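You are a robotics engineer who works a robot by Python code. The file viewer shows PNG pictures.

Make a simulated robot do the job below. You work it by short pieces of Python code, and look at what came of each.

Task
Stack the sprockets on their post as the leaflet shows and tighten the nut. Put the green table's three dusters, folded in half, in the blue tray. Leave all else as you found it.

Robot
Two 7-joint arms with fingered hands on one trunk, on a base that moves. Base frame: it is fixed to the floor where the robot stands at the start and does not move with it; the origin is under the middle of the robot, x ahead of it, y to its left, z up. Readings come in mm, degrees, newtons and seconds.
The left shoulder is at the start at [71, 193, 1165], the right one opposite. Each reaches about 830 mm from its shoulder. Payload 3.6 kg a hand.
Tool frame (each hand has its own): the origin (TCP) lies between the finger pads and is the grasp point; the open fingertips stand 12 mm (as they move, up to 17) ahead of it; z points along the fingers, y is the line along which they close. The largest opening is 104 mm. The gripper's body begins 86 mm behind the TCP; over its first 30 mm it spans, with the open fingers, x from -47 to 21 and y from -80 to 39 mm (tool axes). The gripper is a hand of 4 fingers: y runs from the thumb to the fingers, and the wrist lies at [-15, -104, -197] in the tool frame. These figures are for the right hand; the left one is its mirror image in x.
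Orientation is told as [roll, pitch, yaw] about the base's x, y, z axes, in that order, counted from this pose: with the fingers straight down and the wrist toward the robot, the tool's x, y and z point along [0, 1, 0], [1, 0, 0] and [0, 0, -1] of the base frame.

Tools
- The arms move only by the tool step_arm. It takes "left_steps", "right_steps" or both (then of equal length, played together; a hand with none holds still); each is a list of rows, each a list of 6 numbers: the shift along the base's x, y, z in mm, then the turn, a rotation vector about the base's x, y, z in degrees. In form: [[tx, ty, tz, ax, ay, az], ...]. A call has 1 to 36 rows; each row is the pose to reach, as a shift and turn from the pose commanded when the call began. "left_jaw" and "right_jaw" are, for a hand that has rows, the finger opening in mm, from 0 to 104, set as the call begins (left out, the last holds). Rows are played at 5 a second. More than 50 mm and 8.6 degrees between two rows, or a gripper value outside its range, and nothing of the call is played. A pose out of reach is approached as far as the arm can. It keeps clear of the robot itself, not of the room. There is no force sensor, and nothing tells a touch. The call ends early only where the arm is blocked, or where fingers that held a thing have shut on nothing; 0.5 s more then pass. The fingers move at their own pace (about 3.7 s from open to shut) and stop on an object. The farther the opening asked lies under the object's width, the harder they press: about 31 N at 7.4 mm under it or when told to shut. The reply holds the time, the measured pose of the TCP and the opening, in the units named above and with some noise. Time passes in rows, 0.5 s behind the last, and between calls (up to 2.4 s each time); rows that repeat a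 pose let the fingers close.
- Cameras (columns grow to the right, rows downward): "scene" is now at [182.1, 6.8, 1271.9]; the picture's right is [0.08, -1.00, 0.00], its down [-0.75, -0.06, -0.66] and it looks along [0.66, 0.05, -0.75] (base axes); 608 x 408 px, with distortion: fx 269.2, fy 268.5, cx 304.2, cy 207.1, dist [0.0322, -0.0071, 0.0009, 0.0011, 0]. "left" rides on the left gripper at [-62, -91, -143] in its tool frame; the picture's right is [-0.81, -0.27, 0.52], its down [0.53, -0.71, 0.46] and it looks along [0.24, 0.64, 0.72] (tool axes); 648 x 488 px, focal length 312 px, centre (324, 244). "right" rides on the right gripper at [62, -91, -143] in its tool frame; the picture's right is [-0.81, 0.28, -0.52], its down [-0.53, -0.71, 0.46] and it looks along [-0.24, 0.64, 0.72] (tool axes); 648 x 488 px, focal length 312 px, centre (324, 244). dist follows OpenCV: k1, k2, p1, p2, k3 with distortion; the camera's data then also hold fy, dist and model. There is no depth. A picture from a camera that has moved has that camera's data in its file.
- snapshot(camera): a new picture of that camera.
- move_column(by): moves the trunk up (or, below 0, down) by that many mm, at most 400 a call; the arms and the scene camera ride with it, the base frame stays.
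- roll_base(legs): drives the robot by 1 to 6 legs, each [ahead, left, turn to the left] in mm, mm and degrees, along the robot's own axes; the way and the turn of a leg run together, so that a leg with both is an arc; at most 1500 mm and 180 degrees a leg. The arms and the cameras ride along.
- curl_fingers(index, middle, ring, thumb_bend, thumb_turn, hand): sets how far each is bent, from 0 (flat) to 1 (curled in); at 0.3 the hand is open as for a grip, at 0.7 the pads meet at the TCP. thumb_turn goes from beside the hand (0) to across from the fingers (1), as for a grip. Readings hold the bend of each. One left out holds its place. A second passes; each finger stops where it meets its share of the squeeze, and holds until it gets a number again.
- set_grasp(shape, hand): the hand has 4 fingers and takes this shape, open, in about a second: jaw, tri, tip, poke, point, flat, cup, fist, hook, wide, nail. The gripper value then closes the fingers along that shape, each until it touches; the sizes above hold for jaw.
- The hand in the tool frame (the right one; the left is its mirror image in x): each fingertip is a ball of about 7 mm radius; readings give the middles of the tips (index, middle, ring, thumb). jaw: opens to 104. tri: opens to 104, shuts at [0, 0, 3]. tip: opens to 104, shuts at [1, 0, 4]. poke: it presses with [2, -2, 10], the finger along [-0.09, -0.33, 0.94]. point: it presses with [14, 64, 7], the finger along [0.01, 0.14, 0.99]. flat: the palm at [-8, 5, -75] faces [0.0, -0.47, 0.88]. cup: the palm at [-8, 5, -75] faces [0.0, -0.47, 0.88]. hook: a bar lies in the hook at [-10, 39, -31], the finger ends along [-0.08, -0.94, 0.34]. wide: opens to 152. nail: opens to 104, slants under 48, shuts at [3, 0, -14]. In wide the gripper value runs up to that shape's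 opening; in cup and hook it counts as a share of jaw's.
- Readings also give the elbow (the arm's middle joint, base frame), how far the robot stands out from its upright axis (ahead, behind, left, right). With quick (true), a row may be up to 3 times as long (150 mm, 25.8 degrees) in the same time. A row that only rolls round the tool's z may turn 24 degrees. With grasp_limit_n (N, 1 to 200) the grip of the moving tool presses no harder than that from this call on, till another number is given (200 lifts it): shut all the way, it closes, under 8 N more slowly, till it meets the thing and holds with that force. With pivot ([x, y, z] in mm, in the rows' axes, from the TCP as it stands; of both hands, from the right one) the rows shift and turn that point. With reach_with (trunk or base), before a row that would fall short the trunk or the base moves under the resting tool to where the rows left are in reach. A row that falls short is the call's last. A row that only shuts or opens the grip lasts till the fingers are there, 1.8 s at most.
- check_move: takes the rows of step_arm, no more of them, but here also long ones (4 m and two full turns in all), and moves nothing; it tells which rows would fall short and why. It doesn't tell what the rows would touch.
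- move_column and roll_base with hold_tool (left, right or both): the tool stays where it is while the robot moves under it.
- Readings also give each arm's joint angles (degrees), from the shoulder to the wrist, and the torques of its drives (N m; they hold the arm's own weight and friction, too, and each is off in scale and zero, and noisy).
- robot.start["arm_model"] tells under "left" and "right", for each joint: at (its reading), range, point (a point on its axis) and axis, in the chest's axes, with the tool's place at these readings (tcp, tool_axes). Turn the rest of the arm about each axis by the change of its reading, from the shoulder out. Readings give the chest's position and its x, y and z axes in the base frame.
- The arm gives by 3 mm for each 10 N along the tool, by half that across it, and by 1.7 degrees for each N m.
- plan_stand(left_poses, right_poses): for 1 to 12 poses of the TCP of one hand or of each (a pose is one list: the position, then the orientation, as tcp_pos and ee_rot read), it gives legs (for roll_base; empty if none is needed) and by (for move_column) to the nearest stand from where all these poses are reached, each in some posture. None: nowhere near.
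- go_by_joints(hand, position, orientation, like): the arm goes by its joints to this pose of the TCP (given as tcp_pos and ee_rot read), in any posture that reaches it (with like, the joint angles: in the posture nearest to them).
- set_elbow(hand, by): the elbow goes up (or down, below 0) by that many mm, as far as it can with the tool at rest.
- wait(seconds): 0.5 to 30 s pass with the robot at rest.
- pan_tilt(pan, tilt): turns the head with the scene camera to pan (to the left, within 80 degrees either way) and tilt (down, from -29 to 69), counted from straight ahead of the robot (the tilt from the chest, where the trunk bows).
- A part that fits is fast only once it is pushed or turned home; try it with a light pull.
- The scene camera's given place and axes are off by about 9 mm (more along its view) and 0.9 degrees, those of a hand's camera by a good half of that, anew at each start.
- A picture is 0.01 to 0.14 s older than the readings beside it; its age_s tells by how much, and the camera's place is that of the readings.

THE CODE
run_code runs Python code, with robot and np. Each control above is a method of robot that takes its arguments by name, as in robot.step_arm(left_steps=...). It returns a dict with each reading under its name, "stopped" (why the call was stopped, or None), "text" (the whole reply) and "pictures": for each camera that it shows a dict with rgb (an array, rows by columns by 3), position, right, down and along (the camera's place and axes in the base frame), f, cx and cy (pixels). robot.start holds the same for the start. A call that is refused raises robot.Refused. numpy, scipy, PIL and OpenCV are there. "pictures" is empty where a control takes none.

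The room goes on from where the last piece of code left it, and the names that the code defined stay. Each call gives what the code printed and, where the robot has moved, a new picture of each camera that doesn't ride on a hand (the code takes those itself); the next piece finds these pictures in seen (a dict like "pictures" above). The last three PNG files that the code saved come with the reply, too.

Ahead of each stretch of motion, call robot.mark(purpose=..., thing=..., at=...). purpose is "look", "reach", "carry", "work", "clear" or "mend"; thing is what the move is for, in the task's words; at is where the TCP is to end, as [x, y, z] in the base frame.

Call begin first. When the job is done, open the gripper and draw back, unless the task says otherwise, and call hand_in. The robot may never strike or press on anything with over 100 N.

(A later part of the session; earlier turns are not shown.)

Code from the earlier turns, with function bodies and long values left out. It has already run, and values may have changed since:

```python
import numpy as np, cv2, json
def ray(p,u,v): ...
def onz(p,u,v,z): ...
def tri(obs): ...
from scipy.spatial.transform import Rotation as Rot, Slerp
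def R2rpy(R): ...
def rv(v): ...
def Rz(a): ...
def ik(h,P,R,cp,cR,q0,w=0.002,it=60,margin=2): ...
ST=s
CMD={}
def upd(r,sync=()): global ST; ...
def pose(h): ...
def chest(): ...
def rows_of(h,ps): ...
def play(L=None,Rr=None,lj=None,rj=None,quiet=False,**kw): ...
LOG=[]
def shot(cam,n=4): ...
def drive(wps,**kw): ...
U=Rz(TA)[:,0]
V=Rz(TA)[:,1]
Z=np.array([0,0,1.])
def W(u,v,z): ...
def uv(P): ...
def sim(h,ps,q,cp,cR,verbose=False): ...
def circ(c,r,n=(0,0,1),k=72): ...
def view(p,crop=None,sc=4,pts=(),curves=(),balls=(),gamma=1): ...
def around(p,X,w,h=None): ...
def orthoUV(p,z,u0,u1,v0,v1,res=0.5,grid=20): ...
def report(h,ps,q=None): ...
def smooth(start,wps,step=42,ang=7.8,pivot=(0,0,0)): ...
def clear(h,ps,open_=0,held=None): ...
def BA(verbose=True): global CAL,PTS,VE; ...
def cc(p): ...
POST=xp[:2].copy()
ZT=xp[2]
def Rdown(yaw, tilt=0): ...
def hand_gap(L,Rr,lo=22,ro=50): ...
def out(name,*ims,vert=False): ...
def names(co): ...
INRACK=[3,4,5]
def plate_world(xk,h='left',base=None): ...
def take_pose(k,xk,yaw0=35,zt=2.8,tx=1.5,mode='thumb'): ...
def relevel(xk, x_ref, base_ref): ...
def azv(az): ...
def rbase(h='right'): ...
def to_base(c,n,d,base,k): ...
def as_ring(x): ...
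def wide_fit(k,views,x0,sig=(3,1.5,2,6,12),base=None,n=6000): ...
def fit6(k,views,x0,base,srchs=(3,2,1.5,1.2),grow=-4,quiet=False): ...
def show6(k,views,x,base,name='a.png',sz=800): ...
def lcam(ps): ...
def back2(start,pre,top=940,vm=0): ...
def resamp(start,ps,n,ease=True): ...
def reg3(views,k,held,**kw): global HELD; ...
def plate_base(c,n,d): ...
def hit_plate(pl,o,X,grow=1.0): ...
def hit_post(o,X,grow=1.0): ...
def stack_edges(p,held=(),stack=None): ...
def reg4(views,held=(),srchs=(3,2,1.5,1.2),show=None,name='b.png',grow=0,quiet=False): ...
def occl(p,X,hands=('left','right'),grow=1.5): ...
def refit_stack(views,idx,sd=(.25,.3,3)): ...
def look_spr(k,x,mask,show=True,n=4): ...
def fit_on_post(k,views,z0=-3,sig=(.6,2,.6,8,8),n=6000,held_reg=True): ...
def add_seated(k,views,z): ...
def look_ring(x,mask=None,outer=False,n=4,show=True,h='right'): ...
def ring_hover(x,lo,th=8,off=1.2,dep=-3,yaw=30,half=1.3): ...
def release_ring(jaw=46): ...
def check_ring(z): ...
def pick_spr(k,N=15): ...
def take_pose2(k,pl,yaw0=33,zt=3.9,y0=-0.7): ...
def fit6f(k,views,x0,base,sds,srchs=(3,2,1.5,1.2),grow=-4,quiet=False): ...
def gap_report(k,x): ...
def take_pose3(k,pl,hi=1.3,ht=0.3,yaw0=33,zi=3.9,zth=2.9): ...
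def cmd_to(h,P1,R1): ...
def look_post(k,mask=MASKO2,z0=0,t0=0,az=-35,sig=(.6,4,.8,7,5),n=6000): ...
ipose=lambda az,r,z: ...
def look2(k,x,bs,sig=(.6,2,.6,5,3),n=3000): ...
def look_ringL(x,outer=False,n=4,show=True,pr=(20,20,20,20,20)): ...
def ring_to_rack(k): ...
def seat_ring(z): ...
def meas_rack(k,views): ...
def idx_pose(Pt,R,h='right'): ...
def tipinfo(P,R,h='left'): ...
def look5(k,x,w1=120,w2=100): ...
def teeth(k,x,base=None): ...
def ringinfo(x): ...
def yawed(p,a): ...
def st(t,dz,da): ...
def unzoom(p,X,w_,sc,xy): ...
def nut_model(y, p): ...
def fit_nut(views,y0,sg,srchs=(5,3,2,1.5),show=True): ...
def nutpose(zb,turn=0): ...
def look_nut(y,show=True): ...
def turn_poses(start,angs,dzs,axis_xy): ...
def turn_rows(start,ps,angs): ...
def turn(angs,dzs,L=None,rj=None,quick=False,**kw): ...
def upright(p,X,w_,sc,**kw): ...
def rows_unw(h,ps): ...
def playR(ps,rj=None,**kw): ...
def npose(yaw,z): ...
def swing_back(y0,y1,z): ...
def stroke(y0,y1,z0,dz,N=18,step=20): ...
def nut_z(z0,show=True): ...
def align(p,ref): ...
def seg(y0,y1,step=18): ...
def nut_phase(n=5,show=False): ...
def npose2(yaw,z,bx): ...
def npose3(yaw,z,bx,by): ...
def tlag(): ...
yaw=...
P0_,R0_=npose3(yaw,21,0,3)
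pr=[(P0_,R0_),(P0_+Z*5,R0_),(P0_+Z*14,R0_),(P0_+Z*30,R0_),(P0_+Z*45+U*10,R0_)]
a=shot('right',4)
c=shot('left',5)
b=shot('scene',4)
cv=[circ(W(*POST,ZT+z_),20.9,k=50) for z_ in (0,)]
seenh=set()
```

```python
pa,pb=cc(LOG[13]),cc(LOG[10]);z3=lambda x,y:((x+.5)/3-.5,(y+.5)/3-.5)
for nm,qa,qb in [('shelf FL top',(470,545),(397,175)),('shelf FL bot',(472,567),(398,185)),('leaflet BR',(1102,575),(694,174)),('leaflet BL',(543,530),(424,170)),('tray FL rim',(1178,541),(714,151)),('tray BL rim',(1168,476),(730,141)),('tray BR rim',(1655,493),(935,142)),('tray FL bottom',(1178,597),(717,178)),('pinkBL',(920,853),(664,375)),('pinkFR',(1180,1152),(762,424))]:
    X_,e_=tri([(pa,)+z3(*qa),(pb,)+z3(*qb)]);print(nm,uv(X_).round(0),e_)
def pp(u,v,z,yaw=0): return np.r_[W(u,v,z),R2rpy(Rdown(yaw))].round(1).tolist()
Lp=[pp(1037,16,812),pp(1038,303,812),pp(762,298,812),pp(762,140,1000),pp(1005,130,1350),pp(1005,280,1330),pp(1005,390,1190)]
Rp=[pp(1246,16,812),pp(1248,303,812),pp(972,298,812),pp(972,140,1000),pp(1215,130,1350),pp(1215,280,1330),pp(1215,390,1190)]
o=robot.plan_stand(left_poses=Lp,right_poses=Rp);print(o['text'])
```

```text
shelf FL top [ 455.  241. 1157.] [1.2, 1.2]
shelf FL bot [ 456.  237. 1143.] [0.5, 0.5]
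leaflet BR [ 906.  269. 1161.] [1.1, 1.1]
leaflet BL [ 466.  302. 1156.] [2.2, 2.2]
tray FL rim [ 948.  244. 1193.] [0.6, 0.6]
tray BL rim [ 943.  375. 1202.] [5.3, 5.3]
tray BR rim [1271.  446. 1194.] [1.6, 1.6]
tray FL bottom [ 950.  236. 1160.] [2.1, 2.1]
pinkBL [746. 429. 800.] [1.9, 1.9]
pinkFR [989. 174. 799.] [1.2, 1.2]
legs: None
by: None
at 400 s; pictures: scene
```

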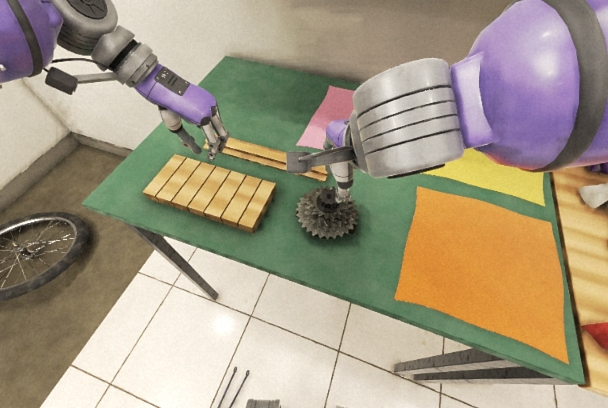

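```python
def Rc2(pitch=0,yaw=0,roll=0): # pitch: fingers toward +V ; roll: about tool y
    return Rz(yaw)@rv(U*pitch)@Rdown(0,roll)
print(uv(Rc2(30)[:,2]))
def chest_at(u,v,head,z,bow,ahead=55):
    Rh=Rz(head);return W(u,v,0)+Rh@[ahead,0,z],Rh@rv([0,bow,0])
Q0={'left':[100,35,-90,110,40,-80,70],'right':[105,30,-95,120,-140,90,-75]}
def test(stand_,poses,verbose=True):
    cp,cR=chest_at(*stand_);res=[]
    for nm,(uc,v,z,pi) in poses.items():
        s=nm.ljust(8)
        for h,sg in (('left',-1),('right',1)):
            q,ep,er,pts=ik(h,W(uc+sg*105,v,z),Rc2(pi),cp,cR,Q0[h],it=200,margin=3)
            s+=' | %s e%.0f/%.0f q%s elb%s'%(h[0],ep,er,q.round(0).astype(int).tolist(),uv(pts[3]).round(0).astype(int).tolist())
        print(s)
PO={'orange':(1141,16,812,0),'yellow':(1143,303,812,0),'pink':(867,298,812,0),'pinkup':(867,140,1000,15),'high':(1110,150,1340,45),'over':(1110,410,1300,40),'place':(1110,310,1180,25)}
for st_ in [(1060,-420,82,1175,28.3),(1060,-420,82,1312,28.3),(1060,-420,82,1312,0,0)]:
    print(st_);test(st_,PO)
```

```text
[-0.   0.5 -0.9]
(1060, -420, 82, 1175, 28.3)
orange   | l e0/0 q[91, 31, -94, 123, 24, -90, 94] elb[733, -97, 1034] | r e0/0 q[102, 62, -106, 131, -157, 67, -91] elb[1515, -186, 1108]
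yellow   | l e0/0 q[101, 2, -84, 36, 49, -50, 47] elb[887, -49, 1073] | r e0/0 q[105, 25, -97, 50, -115, 41, -140] elb[1358, -61, 1096]
pink     | l e0/0 q[101, 34, -86, 46, 72, -40, 18] elb[718, -85, 1084] | r e38/2 q[103, -20, -127, 5, -84, 43, -138] elb[1154, -57, 1101]
pinkup   | l e0/0 q[109, 76, -80, 119, 48, -56, 55] elb[572, -243, 1153] | r e0/0 q[119, 10, -91, 101, -142, 90, -88] elb[1276, -35, 1168]
high     | l e0/0 q[139, 31, -66, 110, 38, -93, 67] elb[732, -88, 1277] | r e0/0 q[144, 49, -72, 115, -133, 81, -117] elb[1472, -150, 1271]
over     | l e1/0 q[138, -7, -68, 11, 46, -40, 27] elb[931, -62, 1278] | r e0/0 q[137, 13, -78, 32, -124, 42, -151] elb[1295, -55, 1270]
place    | l e0/0 q[126, 20, -74, 73, 43, -71, 54] elb[787, -49, 1216] | r e0/0 q[131, 35, -83, 78, -128, 63, -130] elb[1406, -82, 1229]
(1060, -420, 82, 1312, 28.3)
orange   | l e0/0 q[78, 27, -100, 103, 8, -75, 97] elb[753, -129, 1109] | r e22/7 q[76, 56, -93, 108, -161, 53, -99] elb[1490, -230, 1134]
yellow   | l e40/3 q[97, -6, -144, 23, 90, -20, 63] elb[937, -85, 1146] | r e32/2 q[91, 6, -113, 11, -79, 20, -167] elb[1261, -77, 1144]
pink     | l e48/2 q[87, 12, -83, 5, 107, -25, -24] elb[787, -89, 1145] | r e80/7 q[90, -17, -137, 9, -86, 28, -124] elb[1166, -77, 1171]
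pinkup   | l e0/0 q[94, 72, -88, 112, 23, -43, 72] elb[581, -232, 1251] | r e0/0 q[106, 8, -101, 95, -156, 82, -81] elb[1267, -43, 1229]
high     | l e0/0 q[125, 36, -76, 126, 23, -94, 79] elb[708, -80, 1342] | r e0/0 q[134, 57, -85, 131, -151, 77, -100] elb[1498, -161, 1358]
over     | l e0/0 q[121, 11, -77, 49, 26, -46, 58] elb[838, -36, 1325] | r e0/0 q[125, 25, -87, 56, -144, 38, -122] elb[1356, -54, 1340]
place    | l e0/0 q[113, 24, -80, 81, 30, -65, 66] elb[768, -51, 1281] | r e0/0 q[120, 38, -90, 86, -142, 54, -114] elb[1423, -84, 1310]
(1060, -420, 82, 1312, 0, 0)
orange   | l e0/0 q[59, 22, -109, 92, 16, -65, 101] elb[776, -147, 1151] | r e4/4 q[53, 47, -98, 97, -161, 49, -97] elb[1463, -216, 1171]
yellow   | l e109/5 q[67, -3, -144, 22, 94, -18, 60] elb[919, -140, 1145] | r e73/4 q[61, 7, -116, 9, -74, 17, -169] elb[1284, -126, 1163]
pink     | l e81/4 q[61, 20, -107, 21, 99, -14, 7] elb[815, -139, 1147] | r e118/12 q[61, -14, -137, 9, -86, 23, -121] elb[1175, -130, 1173]
pinkup   | l e0/0 q[76, 63, -100, 100, 26, -38, 73] elb[602, -239, 1268] | r e0/0 q[84, 4, -110, 81, -150, 69, -79] elb[1246, -90, 1267]
high     | l e0/0 q[103, 35, -87, 115, 23, -82, 84] elb[712, -135, 1374] | r e0/0 q[112, 53, -98, 120, -154, 67, -95] elb[1483, -202, 1389]
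over     | l e24/1 q[104, -5, -144, 21, 89, -18, 62] elb[929, -94, 1337] | r e4/1 q[97, 3, -95, 11, -108, 20, -156] elb[1241, -89, 1348]
place    | l e0/0 q[90, 16, -90, 61, 37, -52, 64] elb[807, -92, 1313] | r e0/0 q[98, 29, -104, 67, -134, 41, -115] elb[1379, -115, 1343]
at 400 s; pictures: none, as the robot has not moved
```

```python
def score(stand_,poses):
    cp,cR=chest_at(*stand_);o=[]
    for nm,(uc,v,z,pi) in poses.items():
        for h,sg in (('left',-1),('right',1)):
            q,ep,er,pts=ik(h,W(uc+sg*105,v,z),Rc2(pi),cp,cR,Q0[h],it=120,margin=3)
            o.append('%s:%s'%(nm[:3]+h[0],('%d'%q[3]) if ep<1.5 and er<1 else 'X%d'%ep))
    print(stand_[:3],' '.join(o))
for st_ in [(970,-435,96.8),(1000,-400,82),(1020,-400,82),(1040,-400,82),(1020,-400,86),(1040,-400,88),(1020,-385,84),(1060,-400,90)]:
    score(st_+(1175,28.3),PO)
test((1030,-398,85,1175,28.3),PO)
```

```text
(970, -435, 96.8) oral:96 orar:131 yell:X67 yelr:58 pinl:X39 pinr:57 pinl:107 pinr:122 higl:85 higr:117 ovel:X71 over:48 plal:X9 plar:85
(1000, -400, 82) oral:118 orar:132 yell:35 yelr:57 pinl:60 pinr:41 pinl:126 pinr:113 higl:107 higr:118 ovel:16 over:46 plal:73 plar:84
(1020, -400, 82) oral:121 orar:133 yell:40 yelr:59 pinl:59 pinr:35 pinl:125 pinr:111 higl:110 higr:118 ovel:27 over:46 plal:75 plar:84
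(1040, -400, 82) oral:123 orar:134 yell:45 yelr:59 pinl:58 pinr:27 pinl:124 pinr:108 higl:112 higr:118 ovel:33 over:46 plal:77 plar:84
(1020, -400, 86) oral:118 orar:135 yell:28 yelr:64 pinl:53 pinr:46 pinl:123 pinr:114 higl:107 higr:120 ovel:X9 over:53 plal:70 plar:88
(1040, -400, 88) oral:119 orar:137 yell:27 yelr:67 pinl:48 pinr:45 pinl:120 pinr:113 higl:107 higr:121 ovel:X14 over:56 plal:70 plar:90
(1020, -385, 84) oral:122 orar:137 yell:45 yelr:67 pinl:63 pinr:49 pinl:127 pinr:115 higl:111 higr:122 ovel:34 over:57 plal:78 plar:90
(1060, -400, 90) oral:120 orar:138 yell:25 yelr:70 pinl:41 pinr:44 pinl:117 pinr:111 higl:108 higr:122 ovel:X20 over:59 plal:69 plar:92
orange   | l e0/0 q[90, 22, -95, 121, 23, -95, 96] elb[732, -76, 1022] | r e0/0 q[100, 74, -109, 136, -161, 63, -92] elb[1505, -196, 1122]
yellow   | l e0/0 q[100, -4, -85, 37, 46, -52, 51] elb[870, -39, 1071] | r e0/0 q[106, 38, -100, 64, -119, 41, -133] elb[1375, -50, 1106]
pink     | l e0/0 q[100, 33, -86, 55, 63, -43, 30] elb[677, -78, 1081] | r e0/0 q[103, 0, -95, 42, -130, 54, -118] elb[1172, -17, 1083]
pinkup   | l e0/0 q[109, 70, -80, 124, 45, -62, 61] elb[544, -218, 1149] | r e0/0 q[119, 19, -91, 113, -141, 95, -85] elb[1276, -7, 1169]
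high     | l e0/0 q[140, 22, -67, 109, 38, -97, 70] elb[725, -69, 1289] | r e0/0 q[146, 60, -70, 121, -129, 81, -119] elb[1465, -145, 1258]
over     | l e0/0 q[138, -10, -70, 17, 42, -44, 35] elb[900, -50, 1275] | r e0/0 q[137, 29, -80, 53, -128, 47, -143] elb[1331, -39, 1261]
place    | l e0/0 q[127, 14, -74, 74, 41, -74, 57] elb[772, -33, 1219] | r e0/0 q[132, 46, -82, 88, -127, 64, -129] elb[1411, -75, 1224]
at 400 s; pictures: none, as the robot has not moved
```

```python
B=W(1035,-392,0)
robot.mark(purpose='reach',thing='orange duster',at=W(1246,16,812).round(1).tolist())
r=drive([(B[0],B[1],82)]);print(r['stopped'])
robot.mark(purpose='look',thing='dusters and blue tray',at=ST['right_tcp_pos'])
upd(robot.pan_tilt(pan=0,tilt=42))
print(uv(np.r_[ST['robot x, y, heading'][:2],0]),ST['stands out'],ST['chest position'],ST['chest axes'])
b=shot('scene',6)
pts=[PTS[k] for k in ('orBL','orFL','orFR','pinkBL','pinkBR','pinkFL','pinkFR','yelFL','yelFR')]
out('a.png',view(cc(b),None,3,pts=[np.array(pts)]))
```

```text
[[ 34.7 -70.3 -14.8]]
dt 1.599999999999966
t 401.2 stopped None base [968.0, -528.7, 82.0] chest [979.8, -476.5, 1176.2]
left [824.1, 12.2, 904.8] [-0.1, 0.1, -12.8] w 14.4 q [127.2, 52.4, -116.1, 82.0, 137.3, -62.6, -83.3] elb [592.0, -192.0, 1187.0]
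right [1052.4, -91.1, 926.7] [-0.1, 0.0, 91.4] w 45.6 q [130.7, 29.7, -111.8, 129.1, -130.0, 74.1, -79.9] elb [1341.0, -227.0, 1217.0]
None
[1032.3 -388.7    0. ] [580.0, 260.0, 500.0, 390.0] [979.8, -476.5, 1176.2] [[0.122, 0.8724, -0.4734], [-0.9904, 0.1385, 0.0], [0.0656, 0.4688, 0.8809]]
at 402 s; pictures: scene, a.png
```

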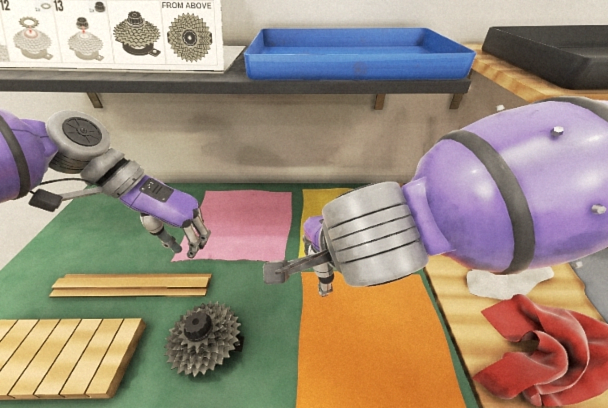

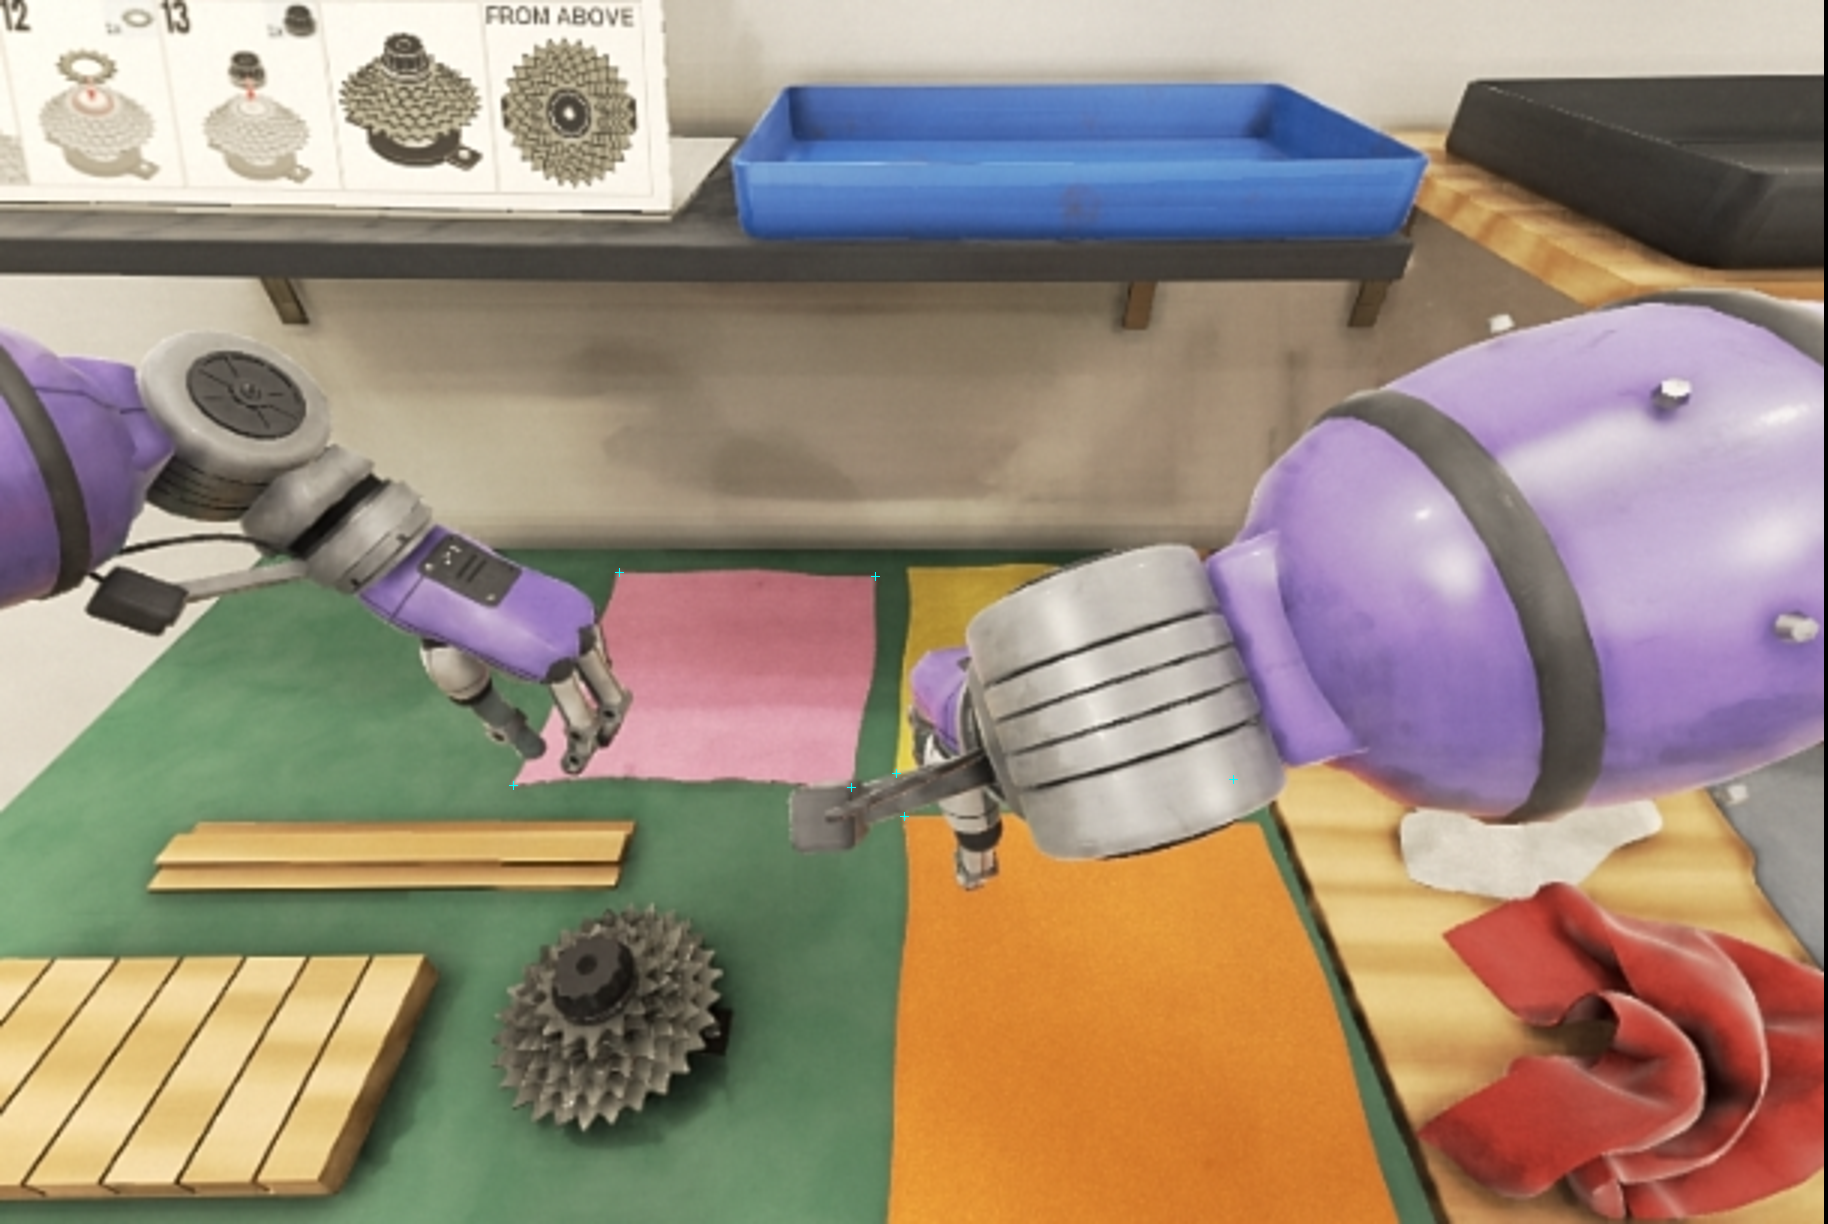

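```python
pc=cc(b);SC0=b
for nm,qc,qa,qb in [('FL rim',(735,160),(1176,541),(713,151)),('FR rim',(1425,158),None,(936,150)),('BL rim',(788,87),(1168,476),(728,141)),('BR rim',(1278,84),(1655,493),(934,142)),('floor BR',(1255,137),(1632,537),None),('floor BL',(793,140),(1180,516),None),('leafBR',(668,217),(1102,575),(694,174)),('shelf FR bot',(1404,277),None,(935,193))]:
    ob=[(p,)+z3(*q) for p,q in ((pc,qc),(pa,qa),(pb,qb)) if q];X_,e_=tri(ob);print(nm,uv(X_).round(0),e_)
def onv(p,x,y,v):
    o,d=ray(p,*z3(x,y));return uv(o+d*(v-o@V)/(d@V)).round(0)
print('wall/table',uv(onz(pc,*z3(700,549),800.3)).round(0))
for v in (225,237): print(v,'shelf top',onv(pc,1000,241,v),'bot',onv(pc,1000,279,v),'rim',onv(pc,1000,161,v+3))
for z_ in (1190,1195,1200): print(z_,[uv(onz(pc,*z3(*q),z_)).round(0).tolist() for q in ((735,160),(1425,158),(788,87),(1278,84))])
for z_ in (1158,1161): print(z_,[uv(onz(pc,*z3(*q),z_)).round(0).tolist() for q in ((793,140),(1255,137),(750,237),(1400,236))])
old=[p for p in LOG if p['cam']=='scene' and 300<p['t']<304][-1]
out('a.png',orthoUV(cc(old),801,720,1300,-140,460,res=.6,grid=50))
```

```text
FL rim [ 947.  244. 1193.] [0.7, 0.4, 1.0]
FR rim [1277.  246. 1193.] [1.8, 1.8]
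BL rim [ 948.  373. 1203.] [11.8, 5.2, 10.8]
BR rim [1270.  441. 1194.] [2.0, 2.2, 2.1]
floor BR [1270.  453. 1162.] [0.3, 0.3]
floor BL [ 958.  390. 1174.] [0.2, 0.2]
leafBR [ 906.  266. 1162.] [1.6, 1.3, 1.4]
shelf FR bot [1278.  226. 1142.] [0.9, 0.9]
wall/table [818. 467. 800.]
225 shelf top [1075.  225. 1163.] bot [1076.  225. 1145.] rim [1073.  228. 1196.]
237 shelf top [1076.  237. 1159.] bot [1078.  237. 1141.] rim [1074.  240. 1194.]
1190 [[945.0, 260.0, 1190.0], [1281.0, 253.0, 1190.0], [947.0, 472.0, 1190.0], [1283.0, 470.0, 1190.0]]
1195 [[949.0, 236.0, 1195.0], [1268.0, 230.0, 1195.0], [952.0, 437.0, 1195.0], [1270.0, 435.0, 1195.0]]
1200 [[954.0, 212.0, 1200.0], [1255.0, 206.0, 1200.0], [956.0, 401.0, 1200.0], [1257.0, 400.0, 1200.0]]
1158 [[947.0, 474.0, 1158.0], [1278.0, 475.0, 1158.0], [949.0, 248.0, 1158.0], [1277.0, 242.0, 1158.0]]
1161 [[949.0, 459.0, 1161.0], [1272.0, 459.0, 1161.0], [951.0, 237.0, 1161.0], [1271.0, 232.0, 1161.0]]
at 402 s; pictures: a.png
```

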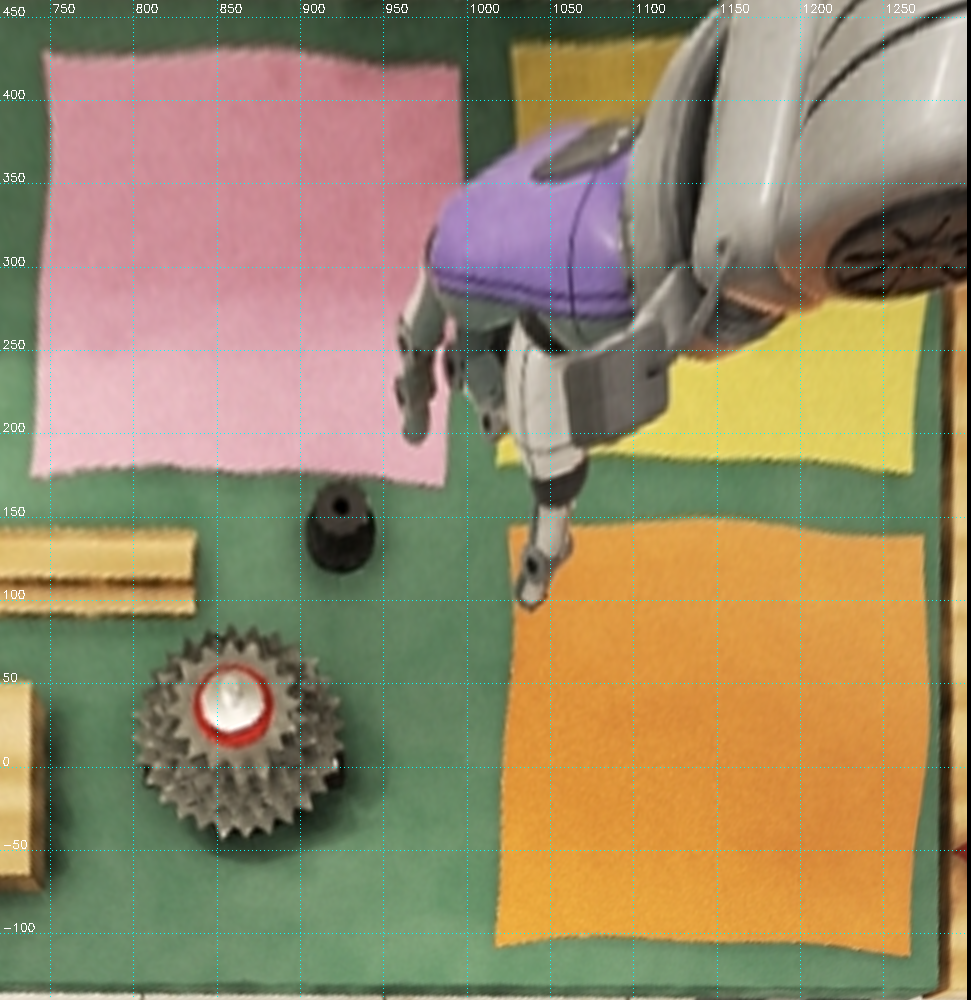

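```python
TRAY=dict(u=1111,v0=238,v1=450,zr=1194,zf=1162)
def pair(uc,v,z,pitch=0,half=105,rot=0):
    d=Rz(rot)@U*half;c=W(uc,v,z);R=Rc2(pitch,rot);return (c-d,R),(c+d,R)
def both(startL,startR,wl,wr,step=40,ang=7.8):
    L=smooth(startL,wl,step,ang);R_=smooth(startR,wr,step,ang);n=max(len(L),len(R_))
    return (resamp(startL,L,n) if len(L)<n else L),(resamp(startR,R_,n) if len(R_)<n else R_)
def chk2(L,R_):
    o=robot.check_move(left_steps=rows_of('left',L)[:36],right_steps=rows_of('right',R_)[:36]);print(o['text'].split('\nleft fingertips')[0].split('\nright fingertips')[0][:600]);return 'every row' in o['text']
HL,HR=pair(1148.5,17.3,835,0,105,-1.3);GL,GR=pair(1148.5,17.3,812,0,105,-1.3)
print(uv(CMD['left'][0]),uv(CMD['right'][0]))
sl=Slerp([0,1],Rot.from_matrix([CMD['left'][1],HL[1]]))
L,R_=both(CMD['left'],CMD['right'],[(W(930,95,912),sl(.6).as_matrix()),(W(1025,30,870),HL[1]),HL],[(W(1200,25,900),HR[1]),HR])
R_=resamp(CMD['right'],R_,len(L)-3)+[HR]*3
hand_gap(L,R_,44,44);INRACK[:]=[5];clear('left',L,44);report('left',L+[GL]);report('right',R_+[GR]);chk2(L+[GL],R_+[GR])
```

```text
[814.4 126.8 904.8] [1054.8   56.3  926.7]
hand gap 30
clear hand-rack 124 hand-table 24 hand-post 76 | disc-rack 999 disc-post 999
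n 15 worst 0.1 margin 1 q [ 118.   15. -124.  124.   35.  -80.  123.] maxdq 35.0 elb [ 785.  -11. 1151.] min elb z 1151.0
n 15 worst 0.0 margin 1 q [ 120.   66. -131.  136. -162.   62.  -82.] maxdq 5.0 elb [1505. -170. 1151.] min elb z 1151.0
every row is in reach
at 402 s; pictures: scene
```

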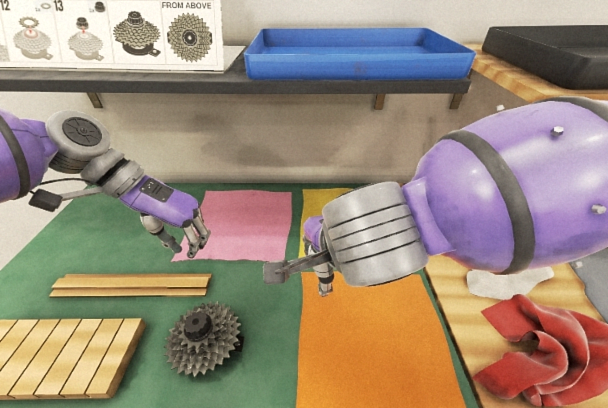

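```python
q,worst,mm,qs,el=sim('left',L,ST['left_joint angles'],*chest());print(qs.round(0))
L2=smooth(CMD['left'],[(W(880,95,915),sl(.7).as_matrix()),(W(1020,30,872),HL[1]),HL],40,7.8)
q,worst,mm,qs,el=sim('left',L2,ST['left_joint angles'],*chest());print(qs.round(0));clear('left',L2,44)
```

```text
[[ 129.   54. -118.   87.  135.  -56.  -74.]
 [ 132.   54. -120.   92.  132.  -49.  -64.]
 [ 135.   55. -124.   98.  128.  -41.  -52.]
 [ 139.   54. -129.  103.  121.  -33.  -38.]
 [ 145.   50. -137.  109.  113.  -25.  -20.]
 [ 152.   44. -146.  114.   97.  -17.    7.]
 [ 151.   43. -144.  118.   69.  -20.   42.]
 [ 146.   44. -136.  122.   57.  -31.   60.]
 [ 142.   43. -130.  126.   49.  -42.   74.]
 [ 138.   39. -126.  129.   44.  -52.   88.]
 [ 134.   33. -123.  131.   42.  -63.   99.]
 [ 130.   27. -121.  131.   42.  -72.  110.]
 [ 126.   21. -120.  129.   43.  -80.  119.]
 [ 121.   16. -122.  126.   39.  -81.  122.]]
[[ 129.   55. -118.   86.  136.  -57.  -75.]
 [ 132.   57. -120.   91.  133.  -51.  -66.]
 [ 135.   58. -123.   96.  128.  -44.  -55.]
 [ 139.   59. -128.  102.  122.  -38.  -43.]
 [ 144.   58. -134.  107.  114.  -31.  -26.]
 [ 150.   55. -142.  112.  102.  -24.   -5.]
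 [ 153.   53. -146.  117.   81.  -22.   25.]
 [ 151.   53. -143.  122.   63.  -28.   49.]
 [ 147.   52. -137.  126.   52.  -39.   67.]
 [ 141.   46. -131.  130.   45.  -50.   85.]
 [ 137.   39. -126.  132.   42.  -61.   98.]
 [ 132.   30. -123.  132.   42.  -71.  110.]
 [ 127.   21. -120.  130.   43.  -79.  120.]
 [ 122.   16. -122.  126.   39.  -81.  123.]]
clear hand-rack 119 hand-table 24 hand-post 60 | disc-rack 999 disc-post 999
at 402 s; pictures: none, as the robot has not moved
```

```python
L=L2;R_=smooth(CMD['right'],[(W(1200,25,900),HR[1]),HR],40,7.8);R_=resamp(CMD['right'],R_,len(L)-3)+[HR]*3
hand_gap(L,R_,44,44);assert chk2(L+[GL],R_+[GR])
robot.mark(purpose='reach',thing='orange duster',at=GR[0].round(1).tolist())
play(L=L,Rr=R_,lj=44,rj=44,grasp_limit_n=200)
print(ST['left_fingertips'],ST['right_fingertips'])
def cams(n=3): return shot('left',n),shot('right',n),shot('scene',n)
c,a,b=cams()
out('a.png',view(c,None,1.4),view(a,None,1.4))
```

```text
hand gap 30
every row is in reach
t 405.7 stopped None base [968.2, -528.6, 82.0] chest [979.7, -476.4, 1175.8]
left [1036.3, -125.8, 834.8] [0.2, -0.1, 80.9] w 43.3 q [113.5, 19.7, -114.2, 125.8, 35.8, -86.9, 115.5] elb [754.0, -123.0, 1129.0]
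right [1243.4, -159.7, 835.1] [-0.1, 0.2, 80.8] w 44.9 q [116.7, 69.8, -121.9, 138.7, -156.5, 64.8, -88.6] elb [1472.0, -396.0, 1147.0]
[[-8.9, 29.0, 4.2], [8.8, 29.3, 4.0], [25.0, -7.1, -56.0], [-0.2, -30.4, 2.9]] [[7.5, 28.1, 3.1], [-8.6, 29.1, 3.6], [-24.8, -6.6, -54.9], [-0.6, -30.2, 2.6]]
at 406 s; pictures: scene, a.png
```

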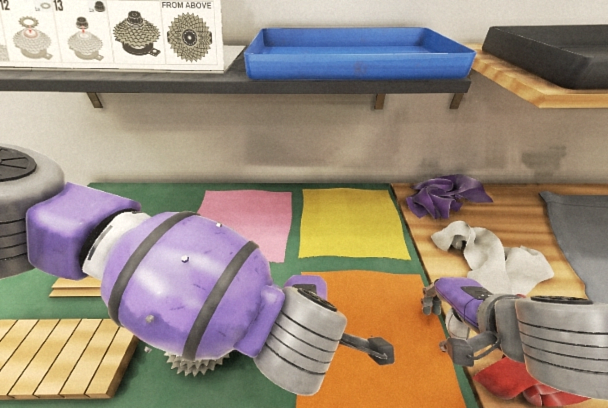

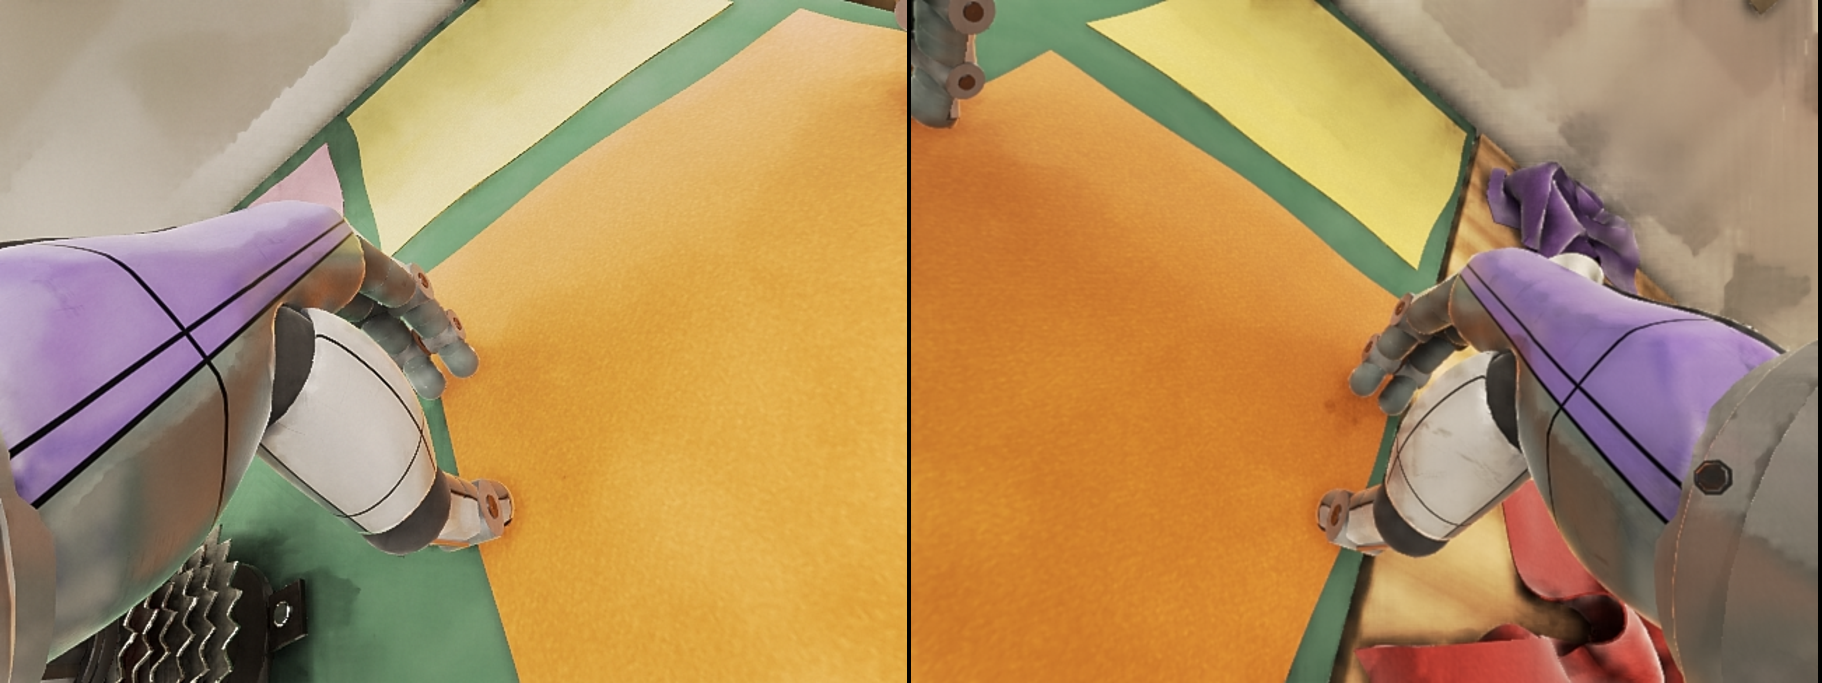

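```python
out('a.png',orthoUV(cc(c),801,990,1300,-40,180,res=.4,grid=25),orthoUV(cc(a),801,990,1300,-40,180,res=.4,grid=25))
SC1=b
out('b.png',orthoUV(cc(b),801,720,1300,110,460,res=.45,grid=25))
```

```text
at 406 s; pictures: a.png, b.png
```

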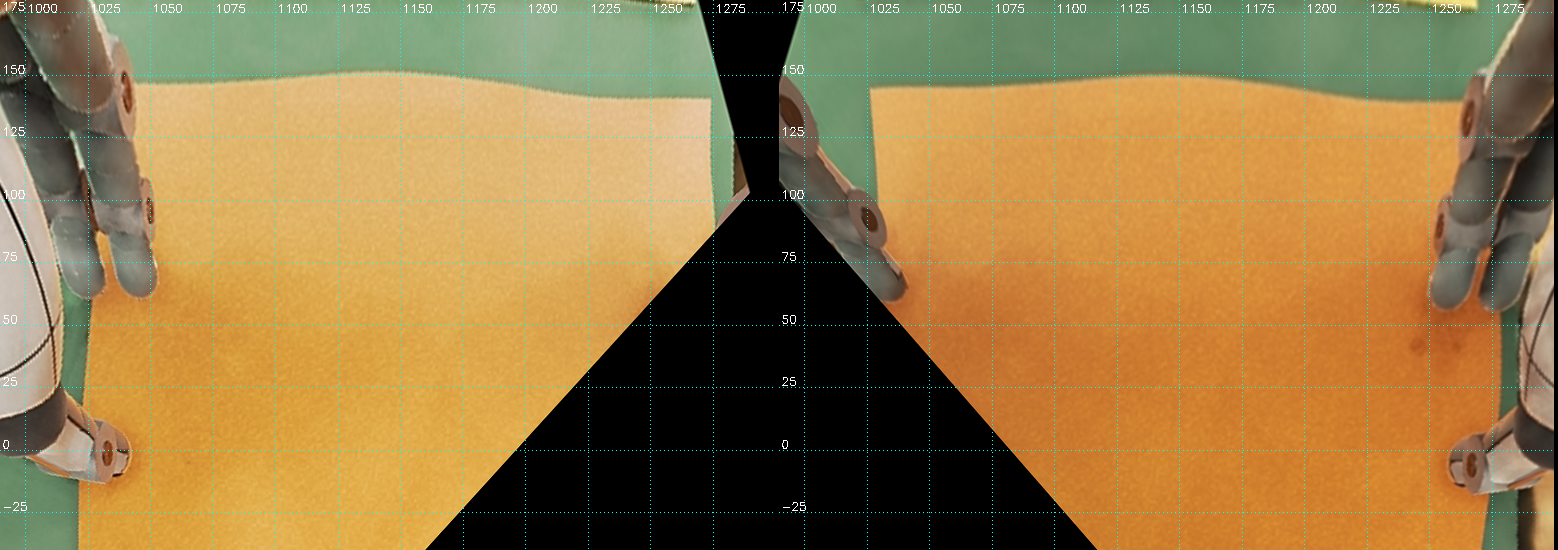

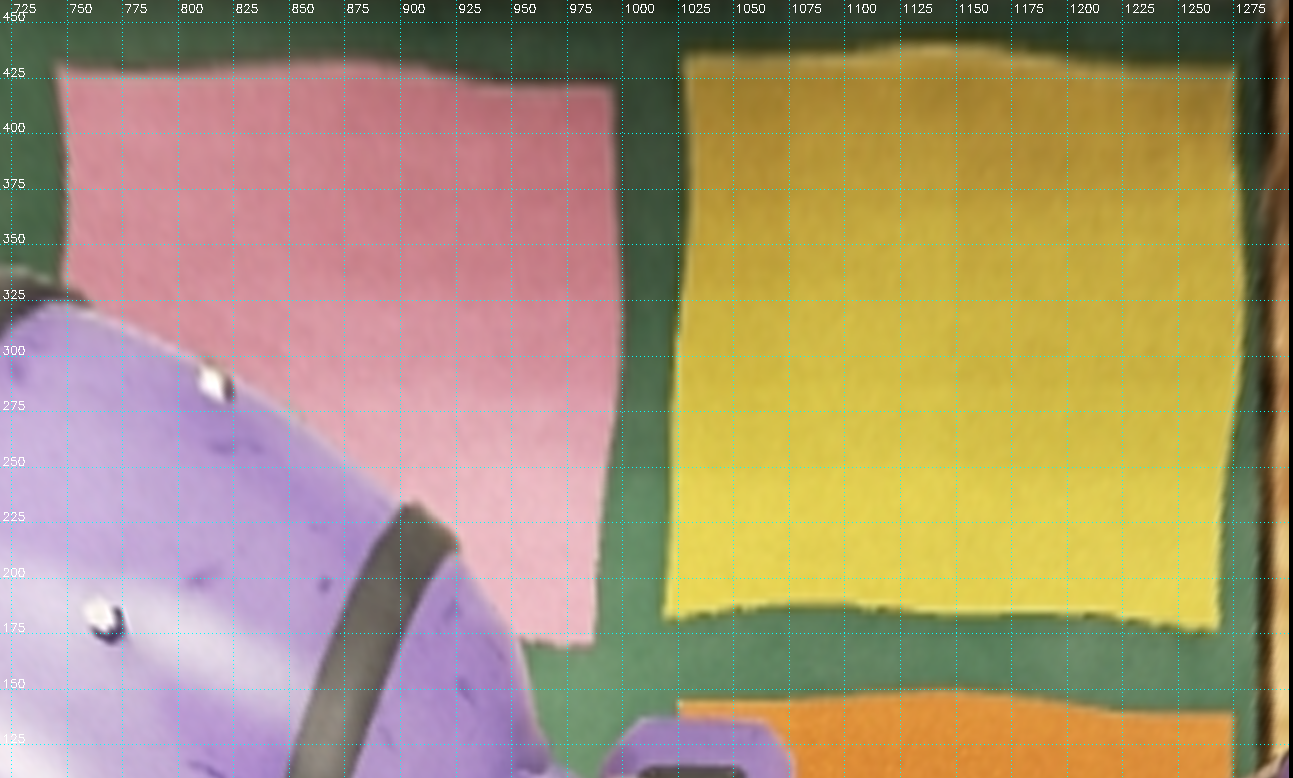

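```python
def dz2(dl,dr=None):
    dr=dl if dr is None else dr
    return (CMD['left'][0]+np.array(dl),CMD['left'][1]),(CMD['right'][0]+np.array(dr),CMD['right'][1])
def play2(prs,**kw): return play(L=[p[0] for p in prs],Rr=[p[1] for p in prs],**kw)
def state2():
    for h in ('left','right'):
        print(h,'lag',uv(pose(h)[0]-CMD[h][0]).round(1),'z %.1f'%pose(h)[0][2],'w',ST[h+'_gripper_width'],np.array(ST[h+'_fingertips'])[[0,1,3]].tolist())
play2([pair(1149,17.8,z_,0,105,-1.3) for z_ in (823,816,812.5,811)],quiet=True);state2()
```

```text
left lag [0.3 0.3 2.1] z 813.1 w 44.1 [[-8.9, 29.0, 4.2], [8.8, 29.3, 4.0], [-0.2, -30.4, 2.9]]
right lag [-0.3 -0.3  1.6] z 812.6 w 45.2 [[7.5, 28.1, 3.1], [-8.6, 29.1, 3.6], [-0.6, -30.2, 2.6]]
at 407 s; pictures: scene
```

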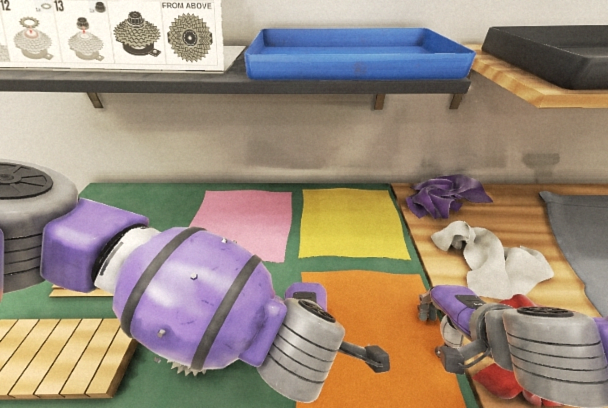

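```python
robot.mark(purpose='work',thing='orange duster',at=CMD['right'][0].round(1).tolist())
play2([pair(1149,17.8,810.3,0,105,-1.3)]*2,lj=0,rj=0,grasp_limit_n=20,quiet=True);state2()
c,a,b=cams()
out('a.png',view(c,None,1.4),view(a,None,1.4))
```

```text
STOPPED stopped in row 2 (right hand): the held thing left the tool; the commanded pose is now the measured one
time: 410.1
left_tcp_pos: [1037.1, -125.2, 812.7]
left_ee_rot: [0.1, -0.3, 80.8]
left_gripper_width: 7.0
left_shape: tri
left_bend: [0.66, 0.71, 1.0, 0.71, 1.0]
left_fingertips: [[-7.7, 14.3, 2.6], [13.1, 2.4, 2.9], [25.1, -4.3, -64.9], [-3.1, -0.3, -0.8]]
left_joint angles: [110.6, 19.3, -115.8, 123.5, 32.1, -85.7, 115.8]
left_joint torques: [11.21, 0.26, 5.9, 1.63, -0.49, -0.11, -0.02]
left_elbow: [755.0, -126.0, 1113.0]
right_tcp_pos: [1243.7, -159.7, 813.4]
right_ee_rot: [0.1, 0.0, 80.7]
right_gripper_width: 0.0
right_shape: tri
right_bend: [0.7, 0.69, 0.95, 0.7, 1.0]
right_fingertips: [[9
t 410.1 stopped stopped in row 2 (right hand): the held thing left the tool; the commanded pose is now the measured one base [968.2, -528.6, 82.0] chest [979.6, -477.0, 1175.9]
left [1037.1, -125.2, 812.7] [0.1, -0.3, 80.8] w 7.0 q [110.6, 19.3, -115.8, 123.5, 32.1, -85.7, 115.8] elb [755.0, -126.0, 1113.0]
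right [1243.7, -159.7, 813.4] [0.1, 0.0, 80.7] w 0.0 q [112.8, 68.4, -122.3, 136.1, -161.0, 63.3, -86.1] elb [1470.0, -390.0, 1137.9]
Traceback (most recent call last):
  File "code257", line 2, in <module>
    play2([pair(1149,17.8,810.3,0,105,-1.3)]*2,lj=0,rj=0,grasp_limit_n=20,quiet=True);state2()
    ~~~~~^^^^^^^^^^^^^^^^^^^^^^^^^^^^^^^^^^^^^^^^^^^^^^^^^^^^^^^^^^^^^^^^^^^^^^^^^^^^
  File "code256", line 4, in play2
    def play2(prs,**kw): return play(L=[p[0] for p in prs],Rr=[p[1] for p in prs],**kw)
                                ~~~~^^^^^^^^^^^^^^^^^^^^^^^^^^^^^^^^^^^^^^^^^^^^^^^^^^^
  File "code12", line 50, in play
    brief(tuple(seq));raise RuntimeError('move ended short')
                      ^^^^^^^^^^^^^^^^^^^^^^^^^^^^^^^^^^^^^^
RuntimeError: move ended short
at 410 s; pictures: scene
```

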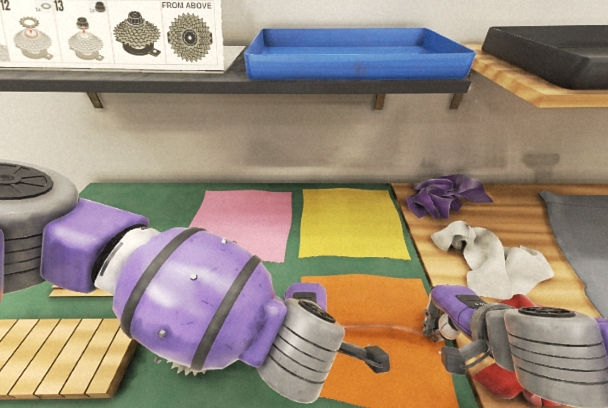

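```python
state2()
c,a,b=cams()
out('a.png',view(c,None,1.4),view(a,None,1.4))
out('b.png',view(c,(260,220,460,420),4.5),view(a,(200,220,400,420),4.5))
```

```text
left lag [0. 0. 0.] z 812.7 w 7.0 [[-7.7, 14.3, 2.6], [13.1, 2.4, 2.9], [-3.1, -0.3, -0.8]]
right lag [0. 0. 0.] z 813.4 w 0.0 [[9.5, 0.8, 4.2], [-9.1, 8.3, 4.2], [-0.8, -5.0, 3.5]]
at 410 s; pictures: a.png, b.png
```

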